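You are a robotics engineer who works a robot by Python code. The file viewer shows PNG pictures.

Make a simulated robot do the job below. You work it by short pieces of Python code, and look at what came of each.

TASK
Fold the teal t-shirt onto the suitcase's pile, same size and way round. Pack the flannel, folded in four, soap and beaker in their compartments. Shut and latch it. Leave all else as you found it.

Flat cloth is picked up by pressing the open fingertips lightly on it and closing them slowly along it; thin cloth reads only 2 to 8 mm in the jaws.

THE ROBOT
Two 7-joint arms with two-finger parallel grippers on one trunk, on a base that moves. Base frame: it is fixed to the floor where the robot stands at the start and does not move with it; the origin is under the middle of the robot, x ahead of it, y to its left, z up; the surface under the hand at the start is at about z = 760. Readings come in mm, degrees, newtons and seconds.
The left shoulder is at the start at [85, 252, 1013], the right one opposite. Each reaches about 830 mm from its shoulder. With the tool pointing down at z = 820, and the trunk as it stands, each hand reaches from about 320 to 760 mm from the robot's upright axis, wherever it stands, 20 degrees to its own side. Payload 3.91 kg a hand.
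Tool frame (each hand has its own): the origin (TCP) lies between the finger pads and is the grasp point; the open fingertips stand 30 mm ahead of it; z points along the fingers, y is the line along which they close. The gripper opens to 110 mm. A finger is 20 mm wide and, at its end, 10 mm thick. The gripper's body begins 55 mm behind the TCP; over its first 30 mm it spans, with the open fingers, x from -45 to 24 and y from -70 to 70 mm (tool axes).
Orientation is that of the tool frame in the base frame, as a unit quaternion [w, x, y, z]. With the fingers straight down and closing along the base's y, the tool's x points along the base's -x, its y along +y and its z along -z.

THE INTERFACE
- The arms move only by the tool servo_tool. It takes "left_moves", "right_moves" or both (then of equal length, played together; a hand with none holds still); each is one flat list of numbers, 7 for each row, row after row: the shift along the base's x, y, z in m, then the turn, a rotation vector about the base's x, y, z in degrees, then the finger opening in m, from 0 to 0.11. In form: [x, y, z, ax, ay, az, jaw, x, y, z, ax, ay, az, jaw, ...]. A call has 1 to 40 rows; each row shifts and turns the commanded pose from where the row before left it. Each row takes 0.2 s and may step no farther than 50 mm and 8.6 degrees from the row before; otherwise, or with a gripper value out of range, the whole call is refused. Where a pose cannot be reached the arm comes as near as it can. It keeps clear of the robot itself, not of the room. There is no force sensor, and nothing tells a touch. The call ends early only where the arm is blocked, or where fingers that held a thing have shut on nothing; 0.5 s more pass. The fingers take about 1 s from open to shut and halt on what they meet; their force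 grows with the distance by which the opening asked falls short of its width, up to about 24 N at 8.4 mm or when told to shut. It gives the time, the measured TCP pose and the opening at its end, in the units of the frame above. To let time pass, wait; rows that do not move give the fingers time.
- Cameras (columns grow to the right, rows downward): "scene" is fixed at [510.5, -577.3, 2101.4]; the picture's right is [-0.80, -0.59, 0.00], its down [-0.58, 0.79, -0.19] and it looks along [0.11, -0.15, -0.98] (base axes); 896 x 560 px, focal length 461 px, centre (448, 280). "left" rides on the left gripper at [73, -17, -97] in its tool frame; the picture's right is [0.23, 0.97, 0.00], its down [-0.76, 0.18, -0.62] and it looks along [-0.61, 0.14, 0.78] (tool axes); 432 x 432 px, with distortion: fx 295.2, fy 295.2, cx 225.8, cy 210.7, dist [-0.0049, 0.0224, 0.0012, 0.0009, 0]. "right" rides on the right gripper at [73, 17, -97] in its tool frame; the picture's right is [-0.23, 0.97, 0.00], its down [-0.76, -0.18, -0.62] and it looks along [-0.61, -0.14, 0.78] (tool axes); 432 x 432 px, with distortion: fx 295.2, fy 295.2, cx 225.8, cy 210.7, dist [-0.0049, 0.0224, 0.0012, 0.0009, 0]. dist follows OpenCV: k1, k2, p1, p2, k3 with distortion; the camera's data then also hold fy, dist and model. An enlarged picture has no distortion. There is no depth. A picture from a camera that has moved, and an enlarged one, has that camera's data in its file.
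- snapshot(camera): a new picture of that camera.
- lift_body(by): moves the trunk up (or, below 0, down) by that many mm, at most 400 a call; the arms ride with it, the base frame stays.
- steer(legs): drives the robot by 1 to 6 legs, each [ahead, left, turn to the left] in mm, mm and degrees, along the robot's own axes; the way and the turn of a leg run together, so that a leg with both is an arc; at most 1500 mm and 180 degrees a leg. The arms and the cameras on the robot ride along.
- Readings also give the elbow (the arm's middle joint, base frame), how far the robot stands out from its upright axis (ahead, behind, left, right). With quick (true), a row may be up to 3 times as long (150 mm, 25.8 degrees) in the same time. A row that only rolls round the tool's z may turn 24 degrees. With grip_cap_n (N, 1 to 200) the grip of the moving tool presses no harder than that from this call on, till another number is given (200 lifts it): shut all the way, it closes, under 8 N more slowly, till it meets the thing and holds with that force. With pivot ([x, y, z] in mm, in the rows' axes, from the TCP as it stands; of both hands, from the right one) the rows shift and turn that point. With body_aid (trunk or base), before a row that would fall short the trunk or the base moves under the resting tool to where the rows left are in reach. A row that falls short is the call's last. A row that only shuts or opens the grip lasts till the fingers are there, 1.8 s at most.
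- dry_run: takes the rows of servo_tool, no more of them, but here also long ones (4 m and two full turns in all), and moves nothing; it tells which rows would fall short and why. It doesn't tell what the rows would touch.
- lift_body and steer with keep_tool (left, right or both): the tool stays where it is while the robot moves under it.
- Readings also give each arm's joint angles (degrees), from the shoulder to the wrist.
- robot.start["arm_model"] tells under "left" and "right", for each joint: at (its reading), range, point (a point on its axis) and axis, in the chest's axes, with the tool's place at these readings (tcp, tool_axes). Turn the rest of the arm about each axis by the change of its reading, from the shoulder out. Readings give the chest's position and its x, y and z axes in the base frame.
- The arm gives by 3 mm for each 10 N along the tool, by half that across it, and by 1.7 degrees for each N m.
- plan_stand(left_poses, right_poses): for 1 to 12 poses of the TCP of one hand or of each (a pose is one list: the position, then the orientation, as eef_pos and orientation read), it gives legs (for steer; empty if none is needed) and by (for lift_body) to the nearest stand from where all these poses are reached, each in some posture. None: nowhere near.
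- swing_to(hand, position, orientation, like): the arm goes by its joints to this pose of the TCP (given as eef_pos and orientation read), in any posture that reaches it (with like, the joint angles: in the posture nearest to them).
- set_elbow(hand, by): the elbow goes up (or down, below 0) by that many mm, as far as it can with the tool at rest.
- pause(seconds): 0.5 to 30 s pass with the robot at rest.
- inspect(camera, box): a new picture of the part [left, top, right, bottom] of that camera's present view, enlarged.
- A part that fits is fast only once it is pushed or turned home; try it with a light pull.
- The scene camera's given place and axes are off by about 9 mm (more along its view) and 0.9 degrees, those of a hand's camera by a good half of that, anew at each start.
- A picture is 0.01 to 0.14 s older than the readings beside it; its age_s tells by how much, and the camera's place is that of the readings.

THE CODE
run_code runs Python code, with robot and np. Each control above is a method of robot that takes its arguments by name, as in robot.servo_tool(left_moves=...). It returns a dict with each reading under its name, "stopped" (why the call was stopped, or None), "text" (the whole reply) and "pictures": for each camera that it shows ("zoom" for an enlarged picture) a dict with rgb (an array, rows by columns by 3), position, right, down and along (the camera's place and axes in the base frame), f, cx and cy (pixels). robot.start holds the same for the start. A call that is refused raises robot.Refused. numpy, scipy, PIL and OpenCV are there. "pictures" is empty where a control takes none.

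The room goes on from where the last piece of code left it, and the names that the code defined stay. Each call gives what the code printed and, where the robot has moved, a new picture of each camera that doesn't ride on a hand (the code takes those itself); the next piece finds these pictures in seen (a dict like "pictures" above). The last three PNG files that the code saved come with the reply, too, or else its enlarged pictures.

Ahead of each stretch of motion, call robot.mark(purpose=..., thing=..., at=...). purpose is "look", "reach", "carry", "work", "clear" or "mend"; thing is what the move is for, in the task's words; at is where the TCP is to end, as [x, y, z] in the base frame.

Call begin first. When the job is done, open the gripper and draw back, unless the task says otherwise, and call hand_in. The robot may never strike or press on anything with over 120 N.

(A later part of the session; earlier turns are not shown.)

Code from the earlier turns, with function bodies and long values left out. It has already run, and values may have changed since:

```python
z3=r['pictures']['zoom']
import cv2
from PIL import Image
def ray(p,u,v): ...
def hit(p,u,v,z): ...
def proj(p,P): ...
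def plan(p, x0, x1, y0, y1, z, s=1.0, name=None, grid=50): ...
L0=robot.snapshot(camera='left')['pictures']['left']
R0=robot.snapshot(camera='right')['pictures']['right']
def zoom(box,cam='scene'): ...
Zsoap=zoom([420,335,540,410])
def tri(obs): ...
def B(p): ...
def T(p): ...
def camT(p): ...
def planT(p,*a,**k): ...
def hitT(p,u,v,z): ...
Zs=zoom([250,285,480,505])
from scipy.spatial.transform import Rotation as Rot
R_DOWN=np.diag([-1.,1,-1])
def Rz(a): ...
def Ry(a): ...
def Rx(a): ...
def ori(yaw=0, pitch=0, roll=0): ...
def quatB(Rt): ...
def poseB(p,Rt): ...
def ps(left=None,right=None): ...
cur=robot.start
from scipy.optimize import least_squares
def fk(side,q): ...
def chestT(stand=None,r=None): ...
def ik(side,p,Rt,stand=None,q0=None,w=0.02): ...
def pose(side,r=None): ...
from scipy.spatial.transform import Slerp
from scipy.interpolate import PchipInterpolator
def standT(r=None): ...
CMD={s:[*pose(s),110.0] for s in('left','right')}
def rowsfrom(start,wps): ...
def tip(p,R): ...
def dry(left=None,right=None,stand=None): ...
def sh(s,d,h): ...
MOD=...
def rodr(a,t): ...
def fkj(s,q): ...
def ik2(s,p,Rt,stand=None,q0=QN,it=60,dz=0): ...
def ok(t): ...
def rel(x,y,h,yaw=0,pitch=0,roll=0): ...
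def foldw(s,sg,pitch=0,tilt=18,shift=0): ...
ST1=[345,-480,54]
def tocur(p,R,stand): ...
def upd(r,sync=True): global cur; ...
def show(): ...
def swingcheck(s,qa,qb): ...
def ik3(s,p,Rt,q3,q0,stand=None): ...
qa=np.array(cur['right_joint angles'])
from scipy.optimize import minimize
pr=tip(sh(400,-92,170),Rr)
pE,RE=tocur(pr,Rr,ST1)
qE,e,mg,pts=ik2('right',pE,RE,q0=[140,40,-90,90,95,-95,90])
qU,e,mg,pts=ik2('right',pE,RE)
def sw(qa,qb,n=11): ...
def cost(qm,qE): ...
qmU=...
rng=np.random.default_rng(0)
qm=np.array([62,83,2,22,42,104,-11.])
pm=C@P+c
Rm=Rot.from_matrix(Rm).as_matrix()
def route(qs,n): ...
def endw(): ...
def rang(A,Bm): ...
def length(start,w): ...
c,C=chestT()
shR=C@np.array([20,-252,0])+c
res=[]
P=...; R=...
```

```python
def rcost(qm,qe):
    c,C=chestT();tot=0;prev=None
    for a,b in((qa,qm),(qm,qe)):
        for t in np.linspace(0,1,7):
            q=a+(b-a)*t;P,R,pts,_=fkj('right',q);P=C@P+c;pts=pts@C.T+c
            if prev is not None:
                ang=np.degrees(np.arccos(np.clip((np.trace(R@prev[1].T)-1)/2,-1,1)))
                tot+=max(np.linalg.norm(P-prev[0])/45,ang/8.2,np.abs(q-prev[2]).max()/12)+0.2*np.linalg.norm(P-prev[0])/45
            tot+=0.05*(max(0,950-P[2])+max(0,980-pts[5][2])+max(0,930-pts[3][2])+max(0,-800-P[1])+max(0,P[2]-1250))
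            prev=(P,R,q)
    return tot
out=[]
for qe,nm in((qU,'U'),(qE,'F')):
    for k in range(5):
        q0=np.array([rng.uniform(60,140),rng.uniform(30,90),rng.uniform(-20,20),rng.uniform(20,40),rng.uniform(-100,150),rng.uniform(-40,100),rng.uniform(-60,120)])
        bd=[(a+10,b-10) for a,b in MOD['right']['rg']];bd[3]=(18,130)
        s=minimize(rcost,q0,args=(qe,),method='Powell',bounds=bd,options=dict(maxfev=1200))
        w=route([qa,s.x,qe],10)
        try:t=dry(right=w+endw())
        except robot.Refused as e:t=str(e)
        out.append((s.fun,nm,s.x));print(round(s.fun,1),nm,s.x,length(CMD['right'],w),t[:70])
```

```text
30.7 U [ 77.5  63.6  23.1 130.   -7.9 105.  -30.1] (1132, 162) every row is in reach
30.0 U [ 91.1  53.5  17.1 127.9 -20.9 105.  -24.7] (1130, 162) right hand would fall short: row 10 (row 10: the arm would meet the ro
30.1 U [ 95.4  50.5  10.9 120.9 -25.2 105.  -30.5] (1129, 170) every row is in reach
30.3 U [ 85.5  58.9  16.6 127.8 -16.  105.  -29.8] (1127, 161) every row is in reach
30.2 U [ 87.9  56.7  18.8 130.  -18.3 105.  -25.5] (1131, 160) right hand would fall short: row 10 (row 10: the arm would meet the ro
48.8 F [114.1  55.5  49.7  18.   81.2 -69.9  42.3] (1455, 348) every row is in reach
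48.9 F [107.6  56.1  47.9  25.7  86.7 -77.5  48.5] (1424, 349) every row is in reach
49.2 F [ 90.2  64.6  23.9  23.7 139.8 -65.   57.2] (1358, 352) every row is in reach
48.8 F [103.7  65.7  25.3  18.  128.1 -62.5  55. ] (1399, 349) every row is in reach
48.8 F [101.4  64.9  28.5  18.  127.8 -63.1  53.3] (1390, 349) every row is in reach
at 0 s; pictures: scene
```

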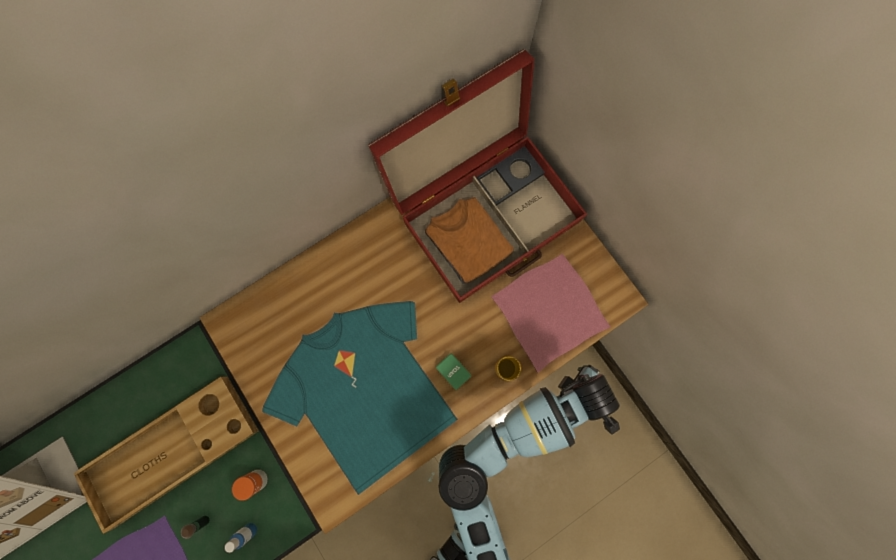

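```python
def smooth(paths,vmax=40,amax=7.5,ease=True,nmin=1,jmax=22):
    # paths: dict side-> list of (p,R,j) waypoints (same count for both); returns dict side-> rows
    sides=list(paths);K=len(paths[sides[0]]);full={s:[tuple(CMD[s])]+list(paths[s]) for s in sides}
    dur=[]
    for k in range(K):
        d=0.2
        for s in sides:
            a,b=full[s][k],full[s][k+1];vm=vmax[k] if isinstance(vmax,(list,tuple)) else vmax
            d=max(d,np.linalg.norm(np.asarray(b[0])-a[0])/vm,rang(a[1],b[1])/amax,abs(b[2]-a[2])/jmax)
        dur.append(d)
    tk=np.r_[0,np.cumsum(dur)];n=max(nmin,int(np.ceil(tk[-1]+(1 if ease else 0))))
    while True:
        x=np.arange(1,n+1)/n
        if ease and n>2:
            v=np.minimum(1,np.minimum(np.arange(n)+1,n-np.arange(n))/2.0);x=np.cumsum(v)/v.sum()
        tt=np.clip(x*tk[-1],0,tk[-1]);out={};good=True
        for s in sides:
            Pp=np.array([w[0] for w in full[s]],float)
            P=PchipInterpolator(tk,Pp)(tt) if K>1 else Pp[0]+(Pp[1]-Pp[0])*x[:,None]
            Rs=Slerp(tk,Rot.from_matrix(np.array([w[1] for w in full[s]])))(tt).as_matrix()
            J=np.interp(tt,tk,[w[2] for w in full[s]])
            out[s]=list(zip(P,Rs,J));p,R=CMD[s][:2]
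            for q,Q,_ in out[s]:
                if np.linalg.norm(q-p)>49.5 or rang(R,Q)>8.5:good=False
                p,R=q,Q
        if good:return out
        n+=1
def run(rows,check=True,**kw):
    sides=list(rows);n=len(rows[sides[0]])
    for i in range(0,n,40):
        k={s+'_moves':rowsfrom(CMD[s],rows[s][i:i+40]) for s in sides}
        if check:
            t=robot.dry_run(**k)['text']
            if not ok(t): print('DRY:',t);return False
        r=robot.servo_tool(**k,**kw);upd(r,False)
        if r['stopped']:
            print('STOPPED',r['stopped'],r['text']);upd(r);return False
        for s in sides:
            w=rows[s][i:i+40][-1];CMD[s]=[np.array(w[0]),np.array(w[1]),float(w[2])]
    return True
def go(left=None,right=None,vmax=40,amax=7.5,ease=True,nmin=1,jmax=22,check=True,**kw):
    paths={s:w for s,w in(('left',left),('right',right)) if w is not None}
    return run(smooth(paths,vmax,amax,ease,nmin,jmax),check,**kw)
def mark(purpose,thing,p): robot.mark(purpose=purpose,thing=thing,at=[round(float(x),1) for x in B(p)])
qm=np.array([85,63,14,118,-16,102,-32.])
for a,b in((qa,qm),(qm,qU)):
    dv,sk,P,E,W=sw(a,b,7);print(round(dv),round(sk));print(np.hstack([P,W,E]))
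w=route([qa,qm,qU],4);w=[(p,R,110-70*(i+1)/8) for i,(p,R,j) in enumerate(w)]
rows=smooth({'right':w},vmax=45,amax=8);print(len(rows['right']),dry(right=rows['right']+endw()))
```

```text
230 0
[[ 469.6 -585.4  967.   468.9 -584.3 1157.1  478.5 -279.7 1107.7]
 [ 340.7 -601.1 1003.3  419.6 -589.2 1175.8  480.9 -308.3 1063.5]
 [ 249.9 -565.5 1077.1  387.6 -569.6 1208.   474.1 -337.3 1024. ]
 [ 213.8 -488.3 1154.   378.1 -528.6 1240.6  459.8 -366.1  991.2]
 [ 230.  -388.9 1201.2  390.2 -472.1 1260.7  439.7 -394.2  966.1]
 [ 279.9 -291.1 1198.9  417.5 -408.1 1258.   415.9 -420.8  949.6]
 [ 338.  -216.2 1144.8  449.9 -345.4 1227.9  390.5 -445.3  942. ]]
87 0
[[ 338.  -216.2 1144.8  449.9 -345.4 1227.9  390.5 -445.3  942. ]
 [ 391.6 -166.4 1131.   495.5 -295.2 1224.5  412.7 -426.7  957.9]
 [ 440.4 -117.9 1104.   531.6 -240.4 1217.1  431.1 -408.8  978.7]
 [ 486.9  -80.4 1065.8  559.6 -187.9 1204.7  444.8 -392.3 1003.9]
 [ 534.7  -63.8 1022.2  582.4 -144.7 1187.4  453.  -378.3 1032.5]
 [ 586.1  -75.7  982.9  603.5 -117.4 1167.5  455.4 -367.4 1063.4]
 [ 639.7 -119.6  959.9  625.5 -111.  1149.2  451.7 -360.4 1095.8]]
30 every row is in reach
at 0 s; pictures: scene
```

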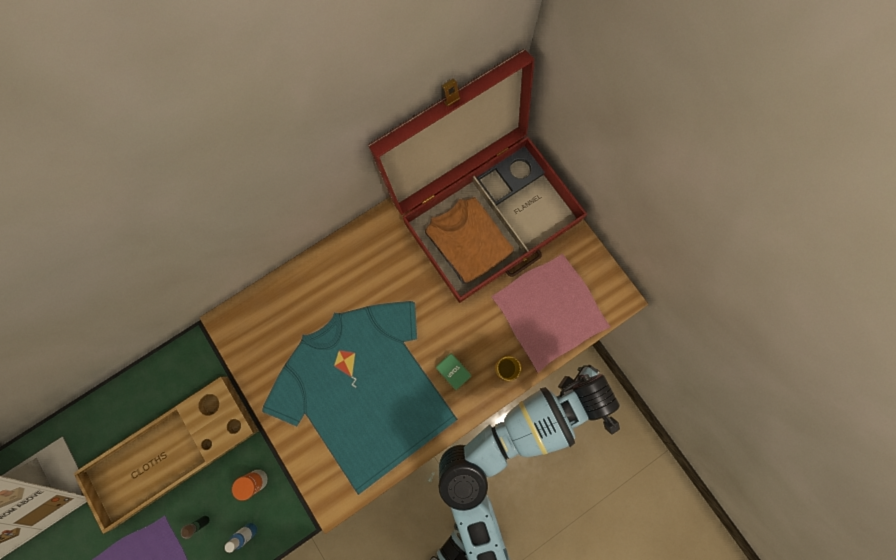

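```python
mark('reach','teal t-shirt',pE)
print(run(rows));show()
```

```text
True
left tcp [ 407.5  136.8 1014.9] dev [-0.1 -0.  -0.1] ang [0. 0. 0.] gap 110.0 q [149.8  11.7 -85.2  96.  -64.9  96.8 -93.6] elb [ 262.6  404.3 1156.1]
right tcp [ 640.1 -119.8  959.8] dev [ 0.3 -0.2 -0.1] ang [ 0.1 -0.2 -0.2] gap 41.1 q [135.5  51.4 -81.9  91.9 -87.9 106.1 -88.1] elb [ 461.  -358.  1061.1]
t 6.7 stand [-1.3 -0.  20.2] chest [  64.4   23.4 1025.9] stopped None out [620.0, 320.0, 340.0, 570.0]
at 7 s; pictures: scene
```

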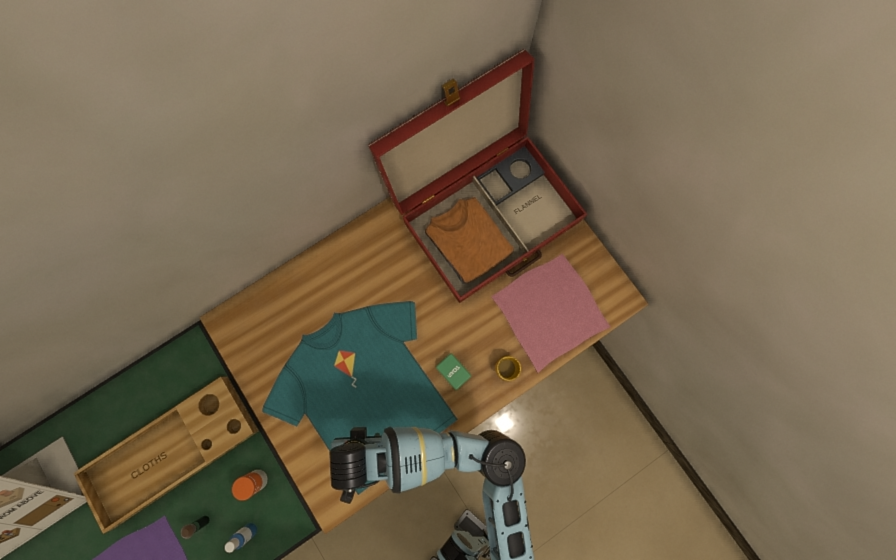

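```python
def snap(c): return robot.snapshot(camera=c)['pictures'][c]
def save(ps_,name,sc=2):
    ims=[Image.fromarray(p['rgb']).resize((p['rgb'].shape[1]*sc,p['rgb'].shape[0]*sc),Image.LANCZOS) for p in ps_]
    Image.fromarray(np.hstack([np.array(i) for i in ims])).save(name)
R1=snap('right');save([R1],'r1.png')
for st in([345,-480,54],[340,-485,54],[335,-475,54],[355,-490,54],[345,-480,52],[345,-480,56]):
    wl=foldw(30,-1)+foldw(30,1,shift=-28);wr=foldw(400,-1,5)+foldw(400,1,10,shift=-28)
    print(st,dry(wl,wr,st))
```

```text
[345, -480, 54] every row is in reach
[340, -485, 54] every row is in reach
[335, -475, 54] every row is in reach
[355, -490, 54] every row is in reach
[345, -480, 52] every row is in reach
[345, -480, 56] every row is in reach
at 7 s; pictures: scene, r1.png
```

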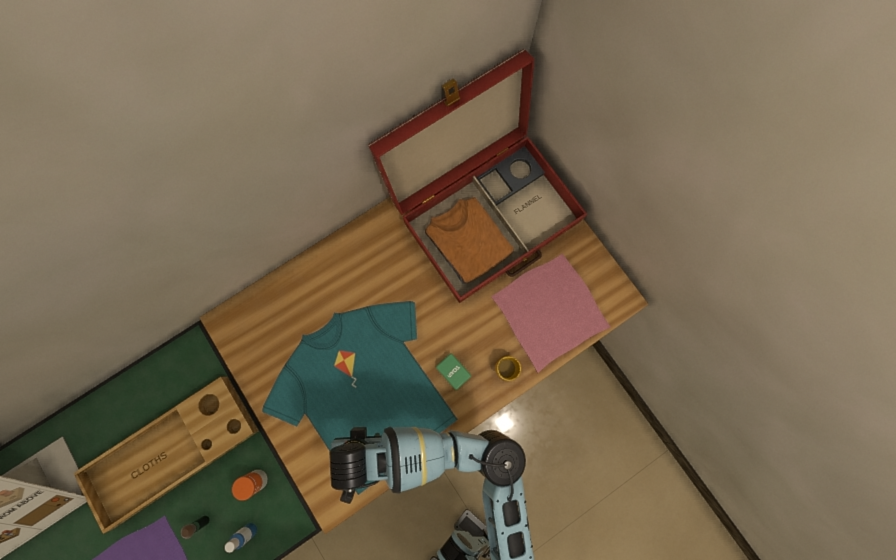

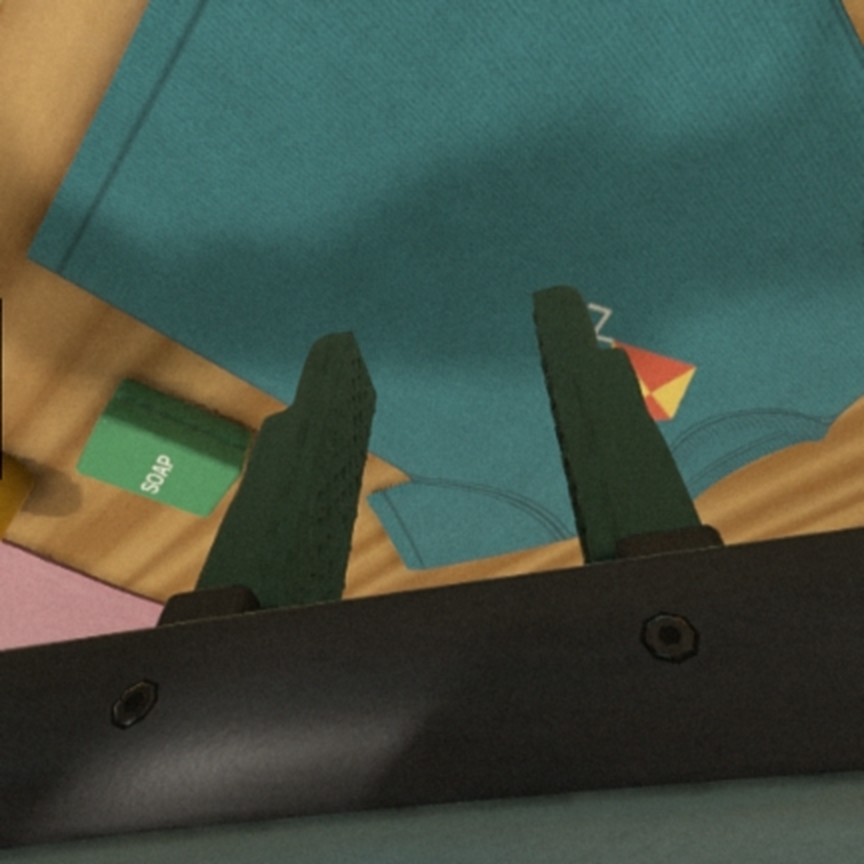

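```python
def leg(to):
    n=standT();d=Rz(-n[2])[:2,:2]@(np.array(to[:2],float)-n[:2]);t=to[2]-n[2];a=np.radians(t)
    if abs(a)>1e-4:
        V=np.array([[np.sin(a),-(1-np.cos(a))],[1-np.cos(a),np.sin(a)]])/a;d=np.linalg.solve(V,d)
    return [float(d[0]),float(d[1]),float(t)]
print(leg(ST1))
mark('reach','teal t-shirt',pr)
r=robot.steer(legs=[leg(ST1)]);upd(r);show()
R2=snap('right');L2=snap('left');save([L2,R2],'h.png')
```

```text
[-13.539517942023167, -600.3496653252266, 33.8]
left tcp [ 607.3 -142.2 1014.9] dev [0. 0. 0.] ang [0. 0. 0.] gap 110.0 q [149.8  11.7 -85.2  96.  -64.9  96.8 -93.6] elb [ 339.1    1.1 1156.1]
right tcp [ 942.6 -227.2  959.7] dev [0. 0. 0.] ang [0. 0. 0.] gap 41.1 q [135.4  51.4 -81.9  92.  -87.9 106.1 -88. ] elb [ 925.  -524.3 1061. ]
t 12.4 stand [ 343.3 -479.4   53.5] chest [ 384.1 -425.9 1025.9] stopped None out [620.0, 320.0, 350.0, 560.0]
at 12 s; pictures: scene, h.png
```

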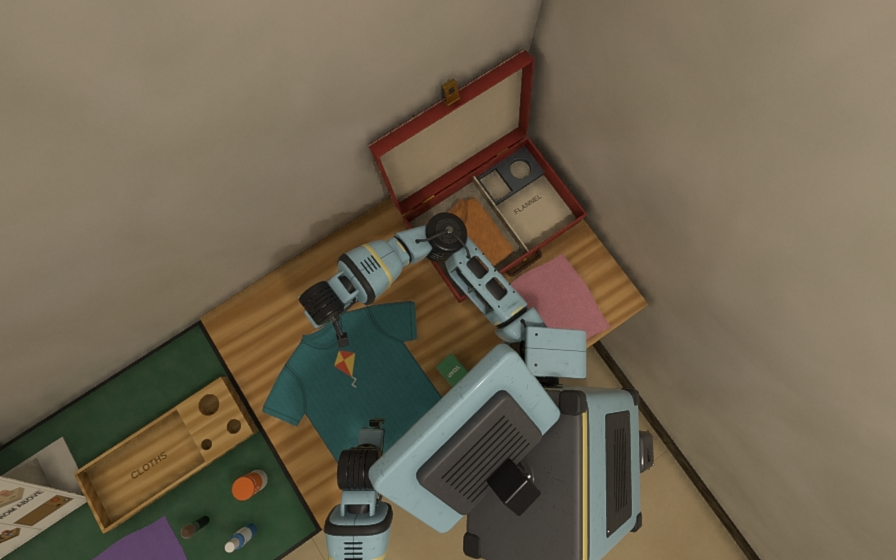

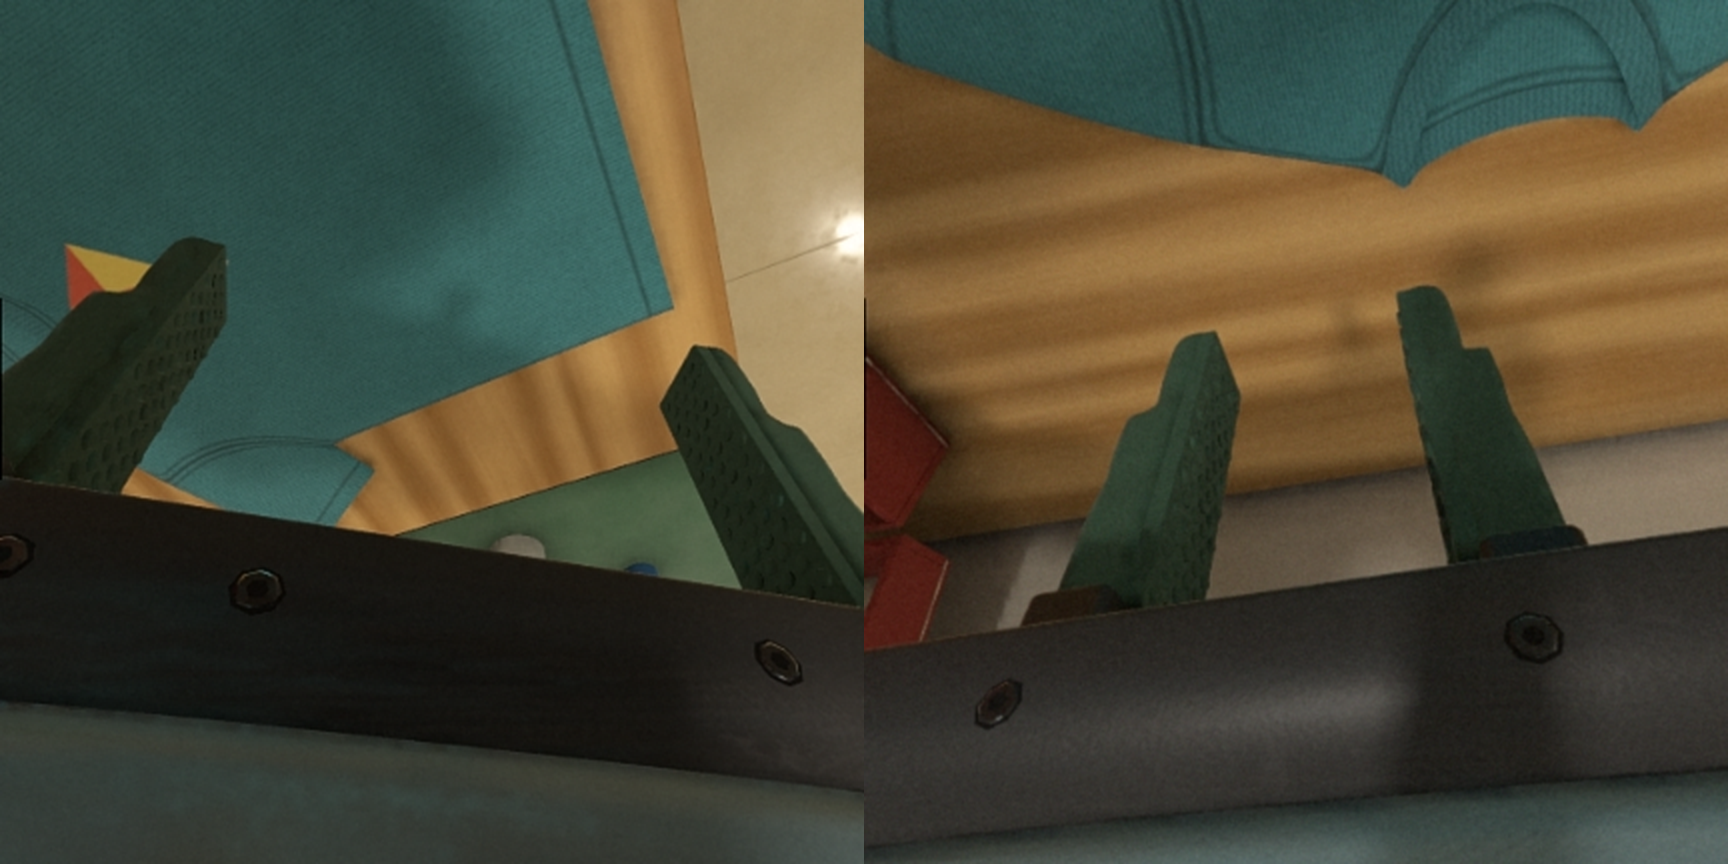

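```python
for nm,p,u,v,ref in [('hemL',L0,83.5,91,(536,19)),('hemL',L2,337,154,(536,19)),('armL',L2,168,221,(799,32)),('slvL',L2,187,234,(783,68)),('kiteR',L2,32.5,122,(866,-172)),
  ('hemR',R1,14,129,(551,-316)),('armR',R1,206,240,(813,-305)),('slvR',R1,183.5,247,(802,-343)),('kiteL',R1,348,184,(868,-104)),('colR',R2,270.5,93.5,(1000,-182)),('colL',R2,387,65,(995,-73))]:
    print(nm,hitT(p,u,v,761)[:2]-ref,hitT(p,u,v,766)[:2]-ref)
ims=[]
for s,p in(('left',L2),('right',R2)):
    P,R=pose(s);g=cur[s+'_finger_gap']/2
    im=cv2.resize(p['rgb'],None,fx=3,fy=3,interpolation=cv2.INTER_CUBIC)
    for x in(-10,10):
        for y in(-g,g):
            for z in (30,0):
                uv=proj(camT(p),P+R@np.array([x,y,z]));cv2.circle(im,(int(uv[0]*3),int(uv[1]*3)),3,(255,0,0),-1)
    ims.append(im[300:900])
Image.fromarray(np.vstack(ims)).save('tips.png')
```

```text
hemL [-15.6  -4.3] [-18.1  -3.2]
hemL [-19.5  -0.7] [-18.6  -4. ]
armL [-17.9  -2.5] [-20.8  -5.9]
slvL [-15.8  -1.8] [-18.5  -5.8]
kiteR [-15.6  -4.4] [-19.5  -4.9]
hemR [-14.9  -8.4] [-14.2  -3.9]
armR [-11.6  -9.1] [-15.4  -4.8]
slvR [-14.1  -6.7] [-17.7  -1.8]
kiteL [-11.7  -7.5] [-16.5  -6.7]
colR [-15.9  -4.6] [-18.   -5.1]
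colL [-15.7  -5.2] [-17.8  -7.5]
at 12 s; pictures: tips.png
```

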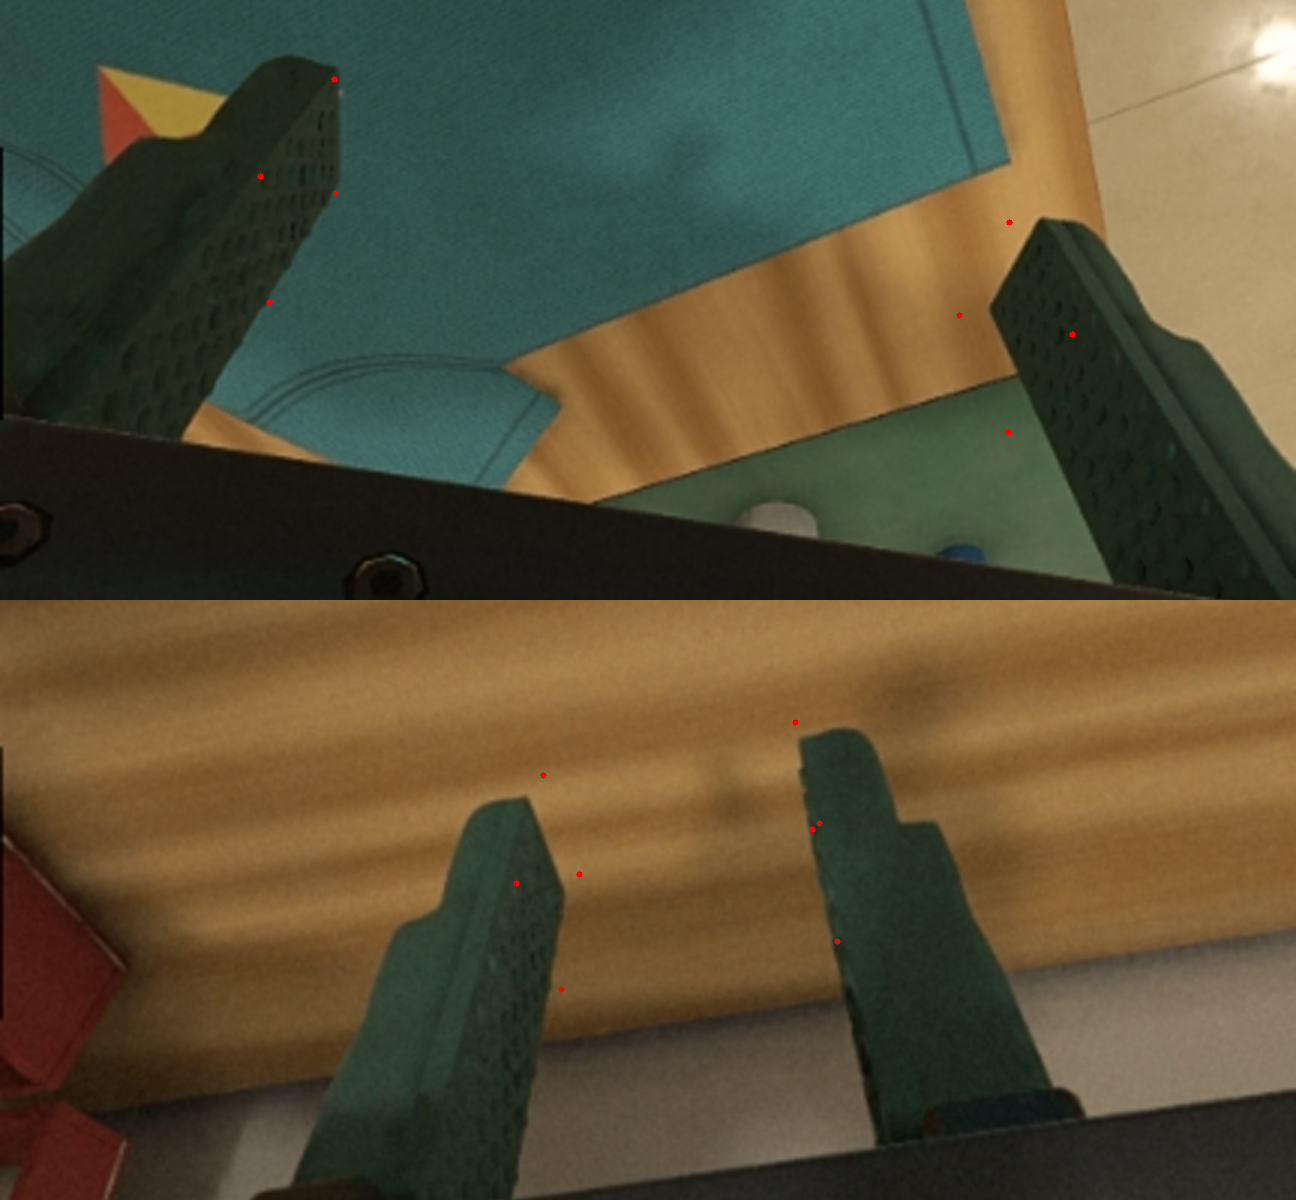

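```python
COR={'scene':np.zeros(6),'left':np.zeros(6),'right':np.zeros(6)}
def fix(p,cam,c=None):
    # corrected camera in table frame; corrections are in the camera's own axes
    c=COR[cam] if c is None else c
    q=camT(p);A=np.stack([q['right'],q['down'],q['along']],1)
    q['position']=q['position']+A@c[:3];A=A@Rot.from_rotvec(np.radians(c[3:])).as_matrix()
    q['right'],q['down'],q['along']=A.T;return q
def sc(p,u,v,z=760): return (p,'scene',*proj(camT(p),[u,v,z]))
OBS={ # name:(z above table or None, [obs])
 'hemL':(1,[sc(Zs,536,19),(L0,'left',83.5,91),(L2,'left',337,154)]),
 'armL':(1,[sc(Zs,799,32),(L2,'left',168,221)]),
 'slvL':(1,[sc(Zs,783,68),(L2,'left',187,234)]),
 'kiteR':(1,[sc(Zs,866,-172),(L2,'left',32.5,122)]),
 'hemR':(1,[sc(Zs,551,-316),(R1,'right',14,129)]),
 'armR':(1,[sc(Zs,813,-305),(R1,'right',206,240)]),
 'slvR':(1,[sc(Zs,802,-343),(R1,'right',183.5,247)]),
 'kiteL':(1,[sc(Zs,868,-104),(R1,'right',348,184)]),
 'colR':(1,[sc(Zs,1000,-182),(R2,'right',270.5,93.5)]),
 'colL':(1,[sc(Zs,995,-73),(R2,'right',387,65),(R1,'right',414,220)]),
 'flanNL':(2,[(z3,'scene',442,420),(R0,'right',228.5,134.5)]),
 'flanFL':(2,[(z3,'scene',305,197),(R0,'right',200.5,284)]),
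 'beak':(None,[(Zsoap,'scene',664,250),(R0,'right',289.5,228)]),
}
FING=[(L2,'left',pose('left'),110,[((10,-1),(338/3,367/3)),((-10,-1),(340/3,490/3)),((10,1),(1042/3,517/3)),((-10,1),(991/3,607/3))]),
      (R2,'right',pose('right'),41.1,[((10,-1),(527/3,497/3)),((-10,-1),(565/3,593/3)),((10,1),(799/3,438/3))]),
      (R0,'right',pose('right',robot.start),110,[((10,-1),(108,180.5)),((-10,-1),(126,209.5)),((10,1),(345.5,130))])]
def ba():
    names=list(OBS);X0=[]
    for n in names:
        h,ob=OBS[n]
        X0.append(hit(camT(ob[0][0]),ob[0][2],ob[0][3],761) if h is not None else T(tri([(o[0],o[2],o[3]) for o in ob])[0]))
    def f(x):
        cor=dict(scene=x[:6],left=x[6:12],right=x[12:18]);tz=760+x[18];r=list(x[:3]/5)+list(x[3:6]/0.55)+list(x[6:9]/3)+list(x[9:12]/.35)+list(x[12:15]/3)+list(x[15:18]/.35)+[x[18]/5,x[19]/2,x[20]/1]
        for i,n in enumerate(names):
            X=x[21+3*i:24+3*i];h,ob=OBS[n]
            if h is not None:r.append((X[2]-tz-h)/0.5)
            for p,cam,u,v in ob:
                q=fix(p,cam,cor[cam]);dist=np.linalg.norm(X-q['position'])
                r+=list((proj(q,X)-[u,v])*dist/p['f']/(1.0 if cam=='scene' else 2.0))
        for p,cam,(P,R),g,ob in FING:
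            q=fix(p,cam,cor[cam])
            for (xx,sg),uv in ob: r+=list((proj(q,P+R@np.array([xx,sg*(g/2+x[19]),30+x[20]]))-uv)/1.2)
        return np.array(r)
    s=least_squares(f,np.r_[np.zeros(21),np.ravel(X0)]);x=s.x
    COR.update(scene=x[:6],left=x[6:12],right=x[12:18])
    print('rms',np.sqrt(np.mean(s.fun**2)).round(2),'max',abs(s.fun).max().round(1),'tz',760+x[18].round(1),'gap',x[19:21]);
    for k in COR:print(k,np.round(COR[k],2).tolist())
    return {n:x[21+3*i:24+3*i] for i,n in enumerate(names)}
PT=ba()
for k,v in PT.items():print(k,v)
```

```text
rms 0.67 max 2.7 tz 763.8 gap [ 1.4 -0.6]
scene [0.11, 1.45, 10.23, -0.5, 0.24, -0.31]
left [-3.3, 0.64, 2.3, -0.17, 0.05, 0.09]
right [0.09, -2.22, 2.06, 0.21, 0.38, 0.2]
hemL [522.4  15.  764.8]
armL [782.8  28.1 764.8]
slvL [767.2  63.6 764.9]
kiteR [ 850.  -174.   764.9]
hemR [ 539.  -316.4  764.7]
armR [ 797.9 -304.9  764.8]
slvR [ 787.  -342.2  764.7]
kiteL [ 851.4 -106.5  764.8]
colR [ 981.6 -183.2  764.8]
colL [976.6 -75.7 764.7]
flanNL [ 521.3 -576.4  765.9]
flanFL [ 771.4 -587.7  766.1]
beak [ 580.6 -506.2  842.1]
at 12 s; pictures: none, as the robot has not moved
```

```python
TZ=763.0
H0=np.array([530.7,-150.7,0]); SA=2.7
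es=Rz(SA)@np.array([1.,0,0]); ed=Rz(SA)@np.array([0,1.,0])
def W(s,d,h,roll=0,j=40,pitch=0,yaw=0):
    R=ori(SA+yaw,pitch,roll);return (tip(sh(s,d,h),R),R,j)
SN,SF=28,398
CMD['right'][2]=41
pl,Rl,_=CMD['left']
wl=[(np.array([590,-200,880.]),ori(SA+14),55),W(SN,-91,30),W(SN,-91,5)]
wr=[W(SF,-91,90,pitch=2),W(SF,-91,30),W(SF,-91,5)]
mark('reach','teal t-shirt',wl[-1][0])
print(go(wl,wr,vmax=[40,35,15]));show()
L3=snap('left');R3=snap('right');save([L3,R3],'h.png')
```

```text
True
left tcp [ 563.5 -240.6  797.8] dev [ 0.5 -0.3 -0.2] ang [ 0.2  0.  -0.1] gap 40.3 q [ 129.3    5.7  -98.3  119.8  -90.2   81.2 -117.2] elb [ 386.9    6.8 1036. ]
right tcp [ 933.1 -223.4  797.8] dev [ 0.5 -0.6 -0.2] ang [ 0.1 -0.3 -0.1] gap 41.1 q [119.5  53.3 -86.9  94.8 -93.7  88.9 -87.6] elb [ 929.3 -532.5  994.9]
t 14.9 stand [ 343.4 -479.6   53.5] chest [ 384.5 -426.3 1026.3] stopped None out [620.0, 320.0, 320.0, 570.0]
at 15 s; pictures: scene, h.png
```

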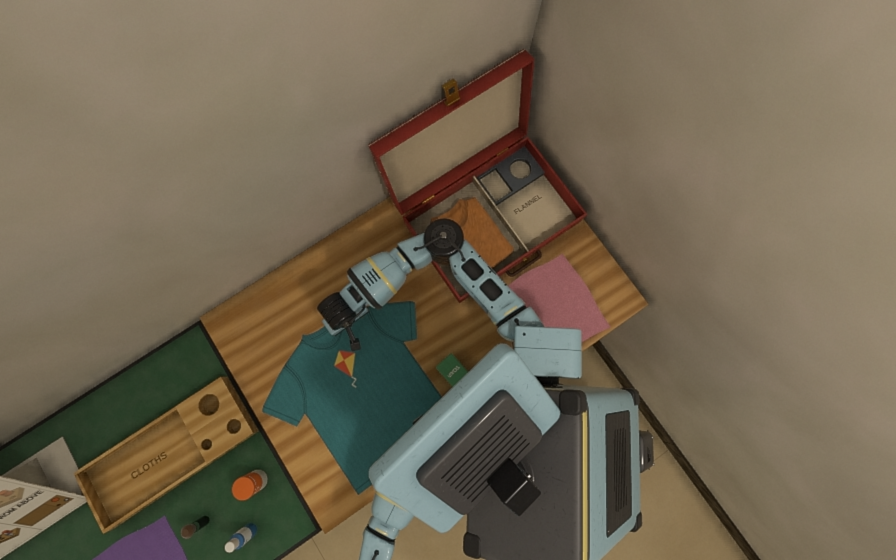

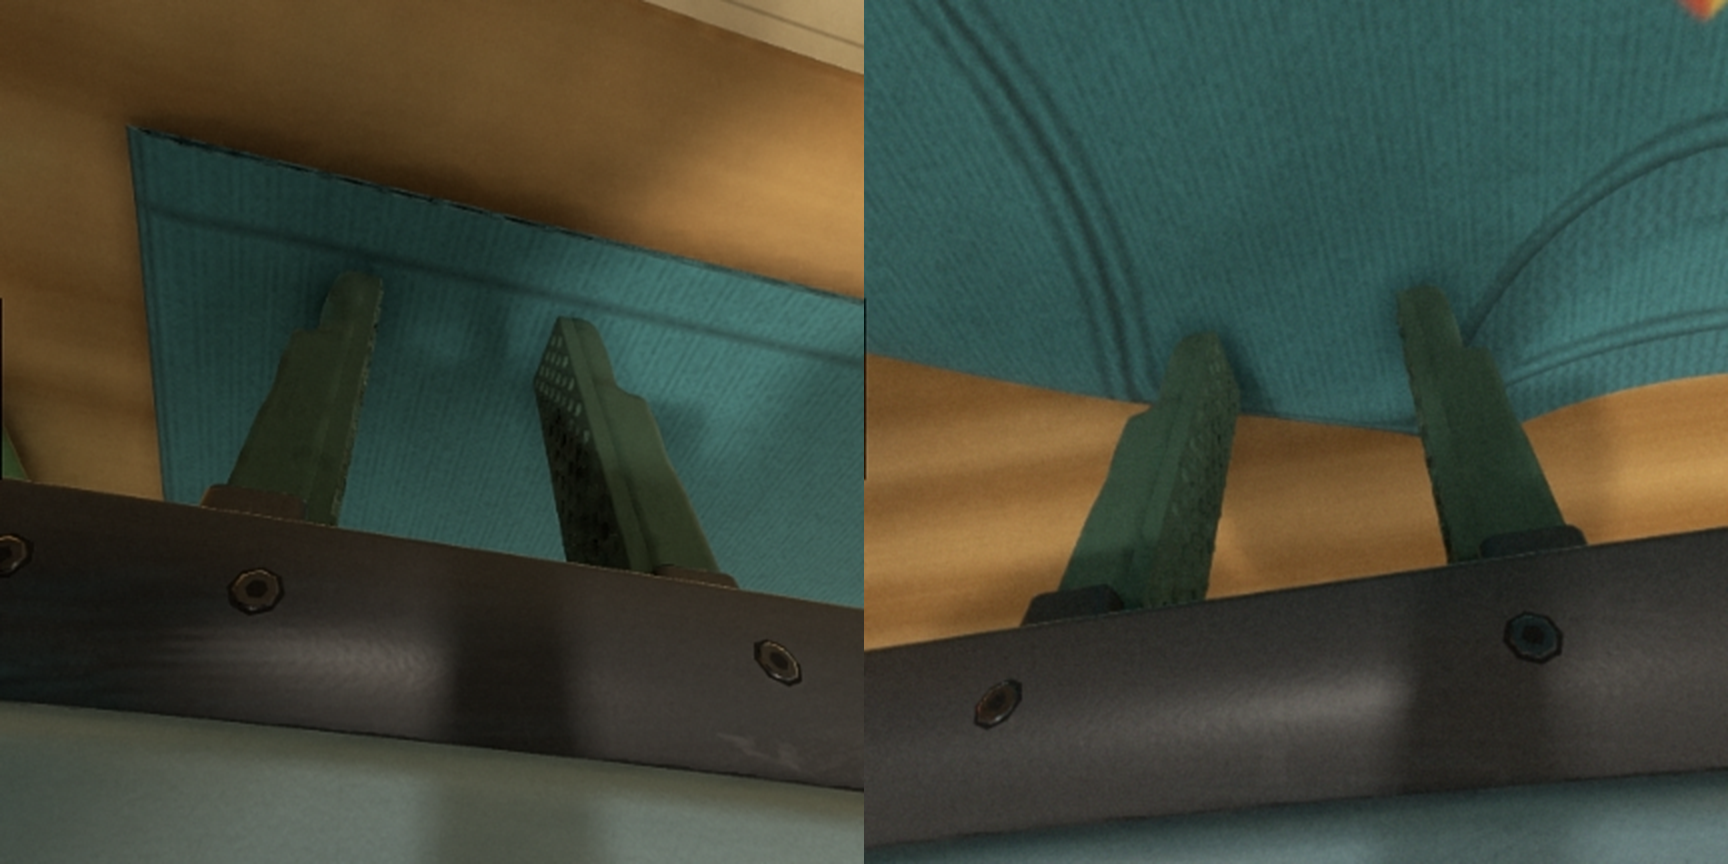

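```python
def H(p,cam,u,v,z=764.5): return hit(fix(p,cam),u,v,z)
def sd(P): P=np.asarray(P)-H0;return np.array([P@es,P@ed]).round(1)
print('hem corner',H(L3,'left',64,63.5),sd(H(L3,'left',64,63.5)),'hem',sd(H(L3,'left',430,148)),'side',sd(H(L3,'left',81,245)))
for u,v in((140,201),(200,209),(275,217),(5,177)):print('top edge',sd(H(R3,'right',u,v)))
zoom([40,30,200,150],'left');
```

```text
hem corner [ 537.9 -318.3  764.5] [  -0.7 -167.8] hem [-0.8 -0.7] side [ 104.6 -168.7]
top edge [ 406.9 -140. ]
top edge [ 419.7 -110.3]
top edge [435.1 -70.8]
top edge [ 377.2 -199.4]
at 15 s; pictures: 356_zoom.png
```

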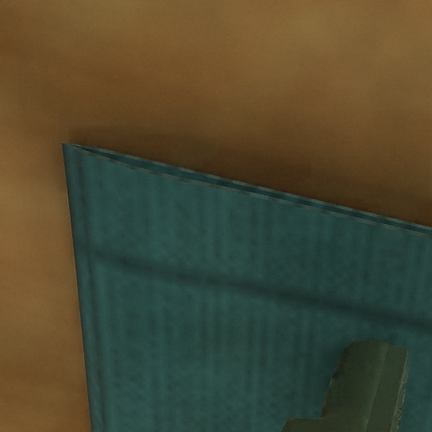

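```python
mark('reach','teal t-shirt',W(SN,-91,-2)[0])
print(go([W(SN,-91,-2)],[W(SF,-91,-2)],vmax=4,ease=False));show()
```

```text
True
left tcp [ 563.5 -240.5  794.8] dev [ 0.6 -0.2  3.8] ang [ 0.2 -0.1 -0.1] gap 40.3 q [ 129.     5.6  -98.7  119.6  -90.7   81.  -117.2] elb [ 387.1    6.6 1034. ]
right tcp [ 932.6 -223.5  791.5] dev [ 0.  -0.7  0.5] ang [ 0.2 -0.3 -0.1] gap 38.2 q [118.8  53.3 -87.1  94.8 -94.1  88.1 -87.6] elb [ 929.2 -532.3  992.1]
t 15.9 stand [ 343.4 -479.6   53.5] chest [ 384.1 -426.4 1026.2] stopped None out [620.0, 320.0, 320.0, 570.0]
at 16 s; pictures: scene
```

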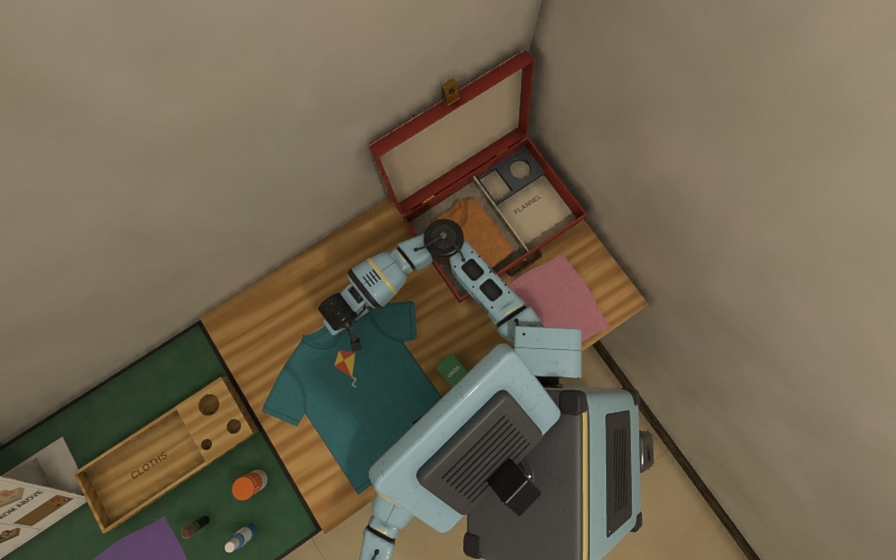

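```python
def closerows(s,dz,js,drift=None):
    p,R,j0=CMD[s];out=[]
    for j in js:
        q=p+[0,0,dz]
        if drift is not None:q=q+np.asarray(drift)*(j0-max(j,4))/2
        out.append((q,R,j))
    return out
js=[40,36,32,28,24,20,16,12,8,0,0]
a=closerows('left',1.6,js);b=closerows('right',-1.8,[38,34,30,26,22,18,14,10,6,0,0])
mark('work','teal t-shirt',a[-1][0])
print(run({'left':a,'right':b}));show()
L4=snap('left');R4=snap('right');save([L4,R4],'h.png')
```

```text
True
left tcp [ 563.8 -240.6  795. ] dev [ 0.8 -0.3  2.4] ang [ 0.1  0.  -0.2] gap 8.6 q [ 128.9    5.7  -98.6  119.6  -90.6   81.  -117.5] elb [ 387.1    6.6 1034. ]
right tcp [ 932.5 -223.5  790.3] dev [-0.1 -0.6  1.1] ang [ 0.   0.  -0.1] gap 3.4 q [118.6  53.2 -87.   94.5 -93.9  88.2 -87.8] elb [ 928.9 -531.5  992. ]
t 29.1 stand [ 343.4 -479.6   53.5] chest [ 384.2 -426.4 1026.2] stopped None out [620.0, 320.0, 320.0, 570.0]
at 29 s; pictures: scene, h.png
```

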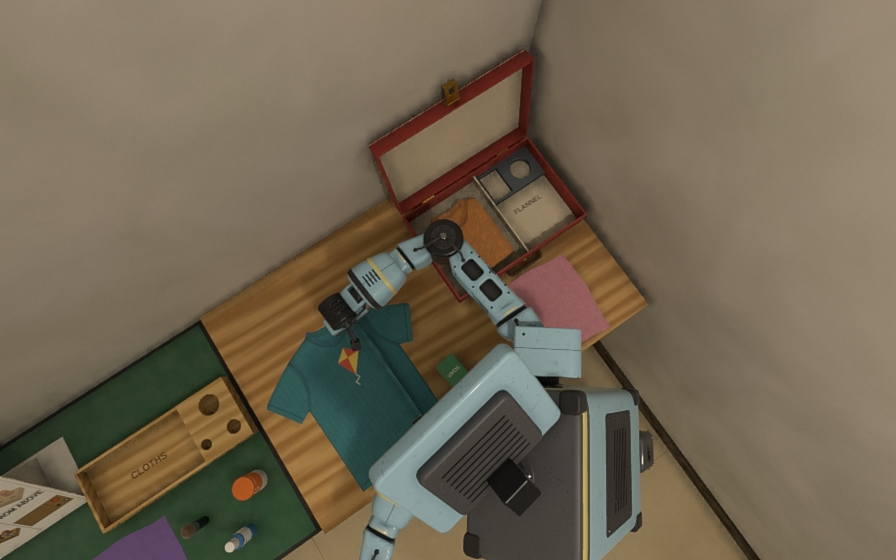

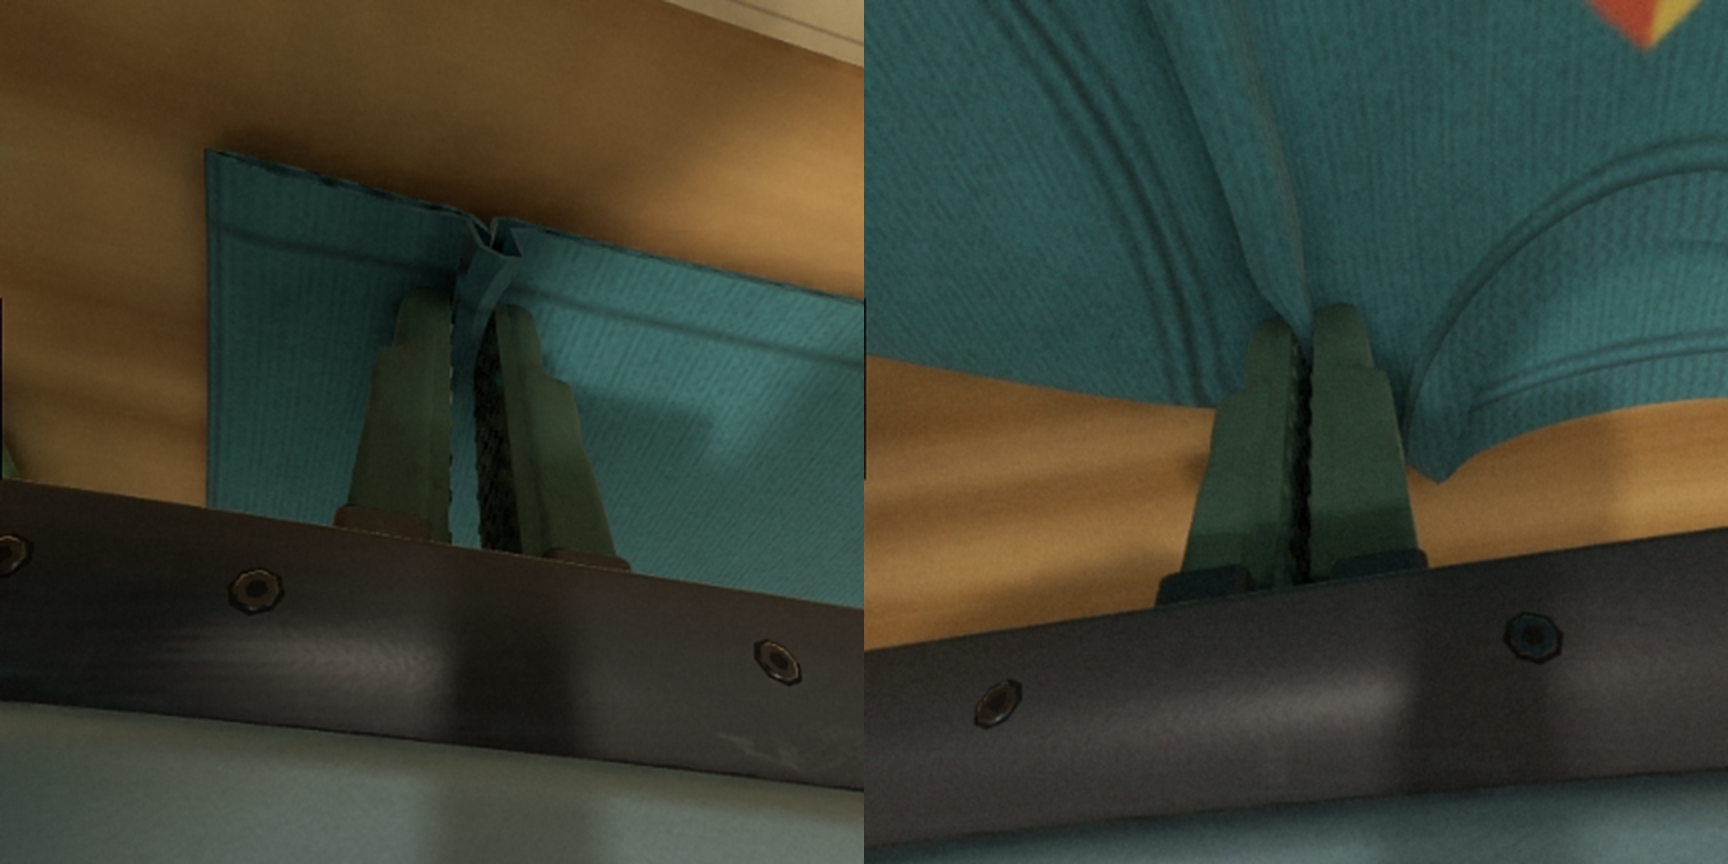

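```python
zoom([195,85,295,185],'left');zoom([165,100,275,210],'right');
Zs1=zoom([255,290,455,500])
```

```text
at 29 s; pictures: 365_zoom.png, 366_zoom.png, 367_zoom.png
```

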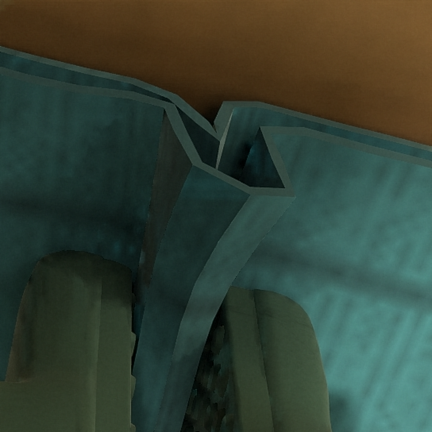

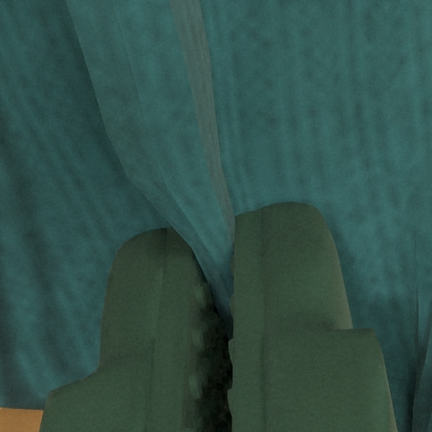

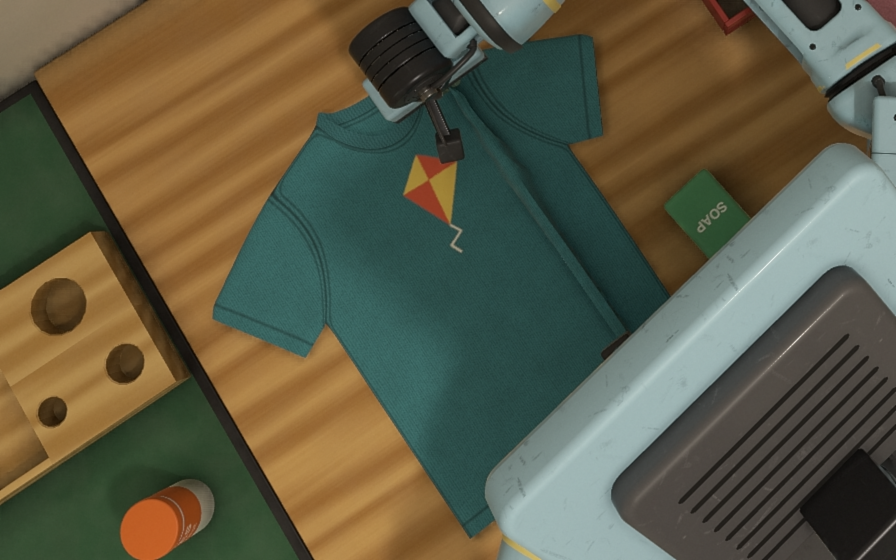

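```python
path=[(-84,20,0),(-50,75,0),(15,135,3),(62,168,6)]
wl=[W(SN-2,d,h+1,ro,0) for d,h,ro in path];wr=[W(SF+2,d,h-2,ro,0) for d,h,ro in path]
mark('work','teal t-shirt',wl[-1][0])
print(go(wl,wr,vmax=22));show()
L5=snap('left');R5=snap('right');save([L5,R5],'h.png')
zoom([255,290,455,500]);
```

```text
True
left tcp [554.4 -90.3 961.9] dev [0.5 0.4 0.1] ang [-0.2  0.1  0. ] gap 3.4 q [ 143.5   23.   -86.1  109.6  -74.8   98.1 -143.4] elb [ 287.7   39.7 1115.9]
right tcp [927.9 -72.8 958.9] dev [0.4 0.2 0.1] ang [0.1 0.1 0. ] gap 3.1 q [134.2  26.  -81.4  57.2 -88.9  99.1 -97.1] elb [ 875.8 -385.7 1068.1]
t 31.9 stand [ 343.4 -479.6   53.5] chest [ 384.7 -426.  1024.9] stopped None out [730.0, 320.0, 410.0, 440.0]
at 33 s; pictures: scene, h.png
```

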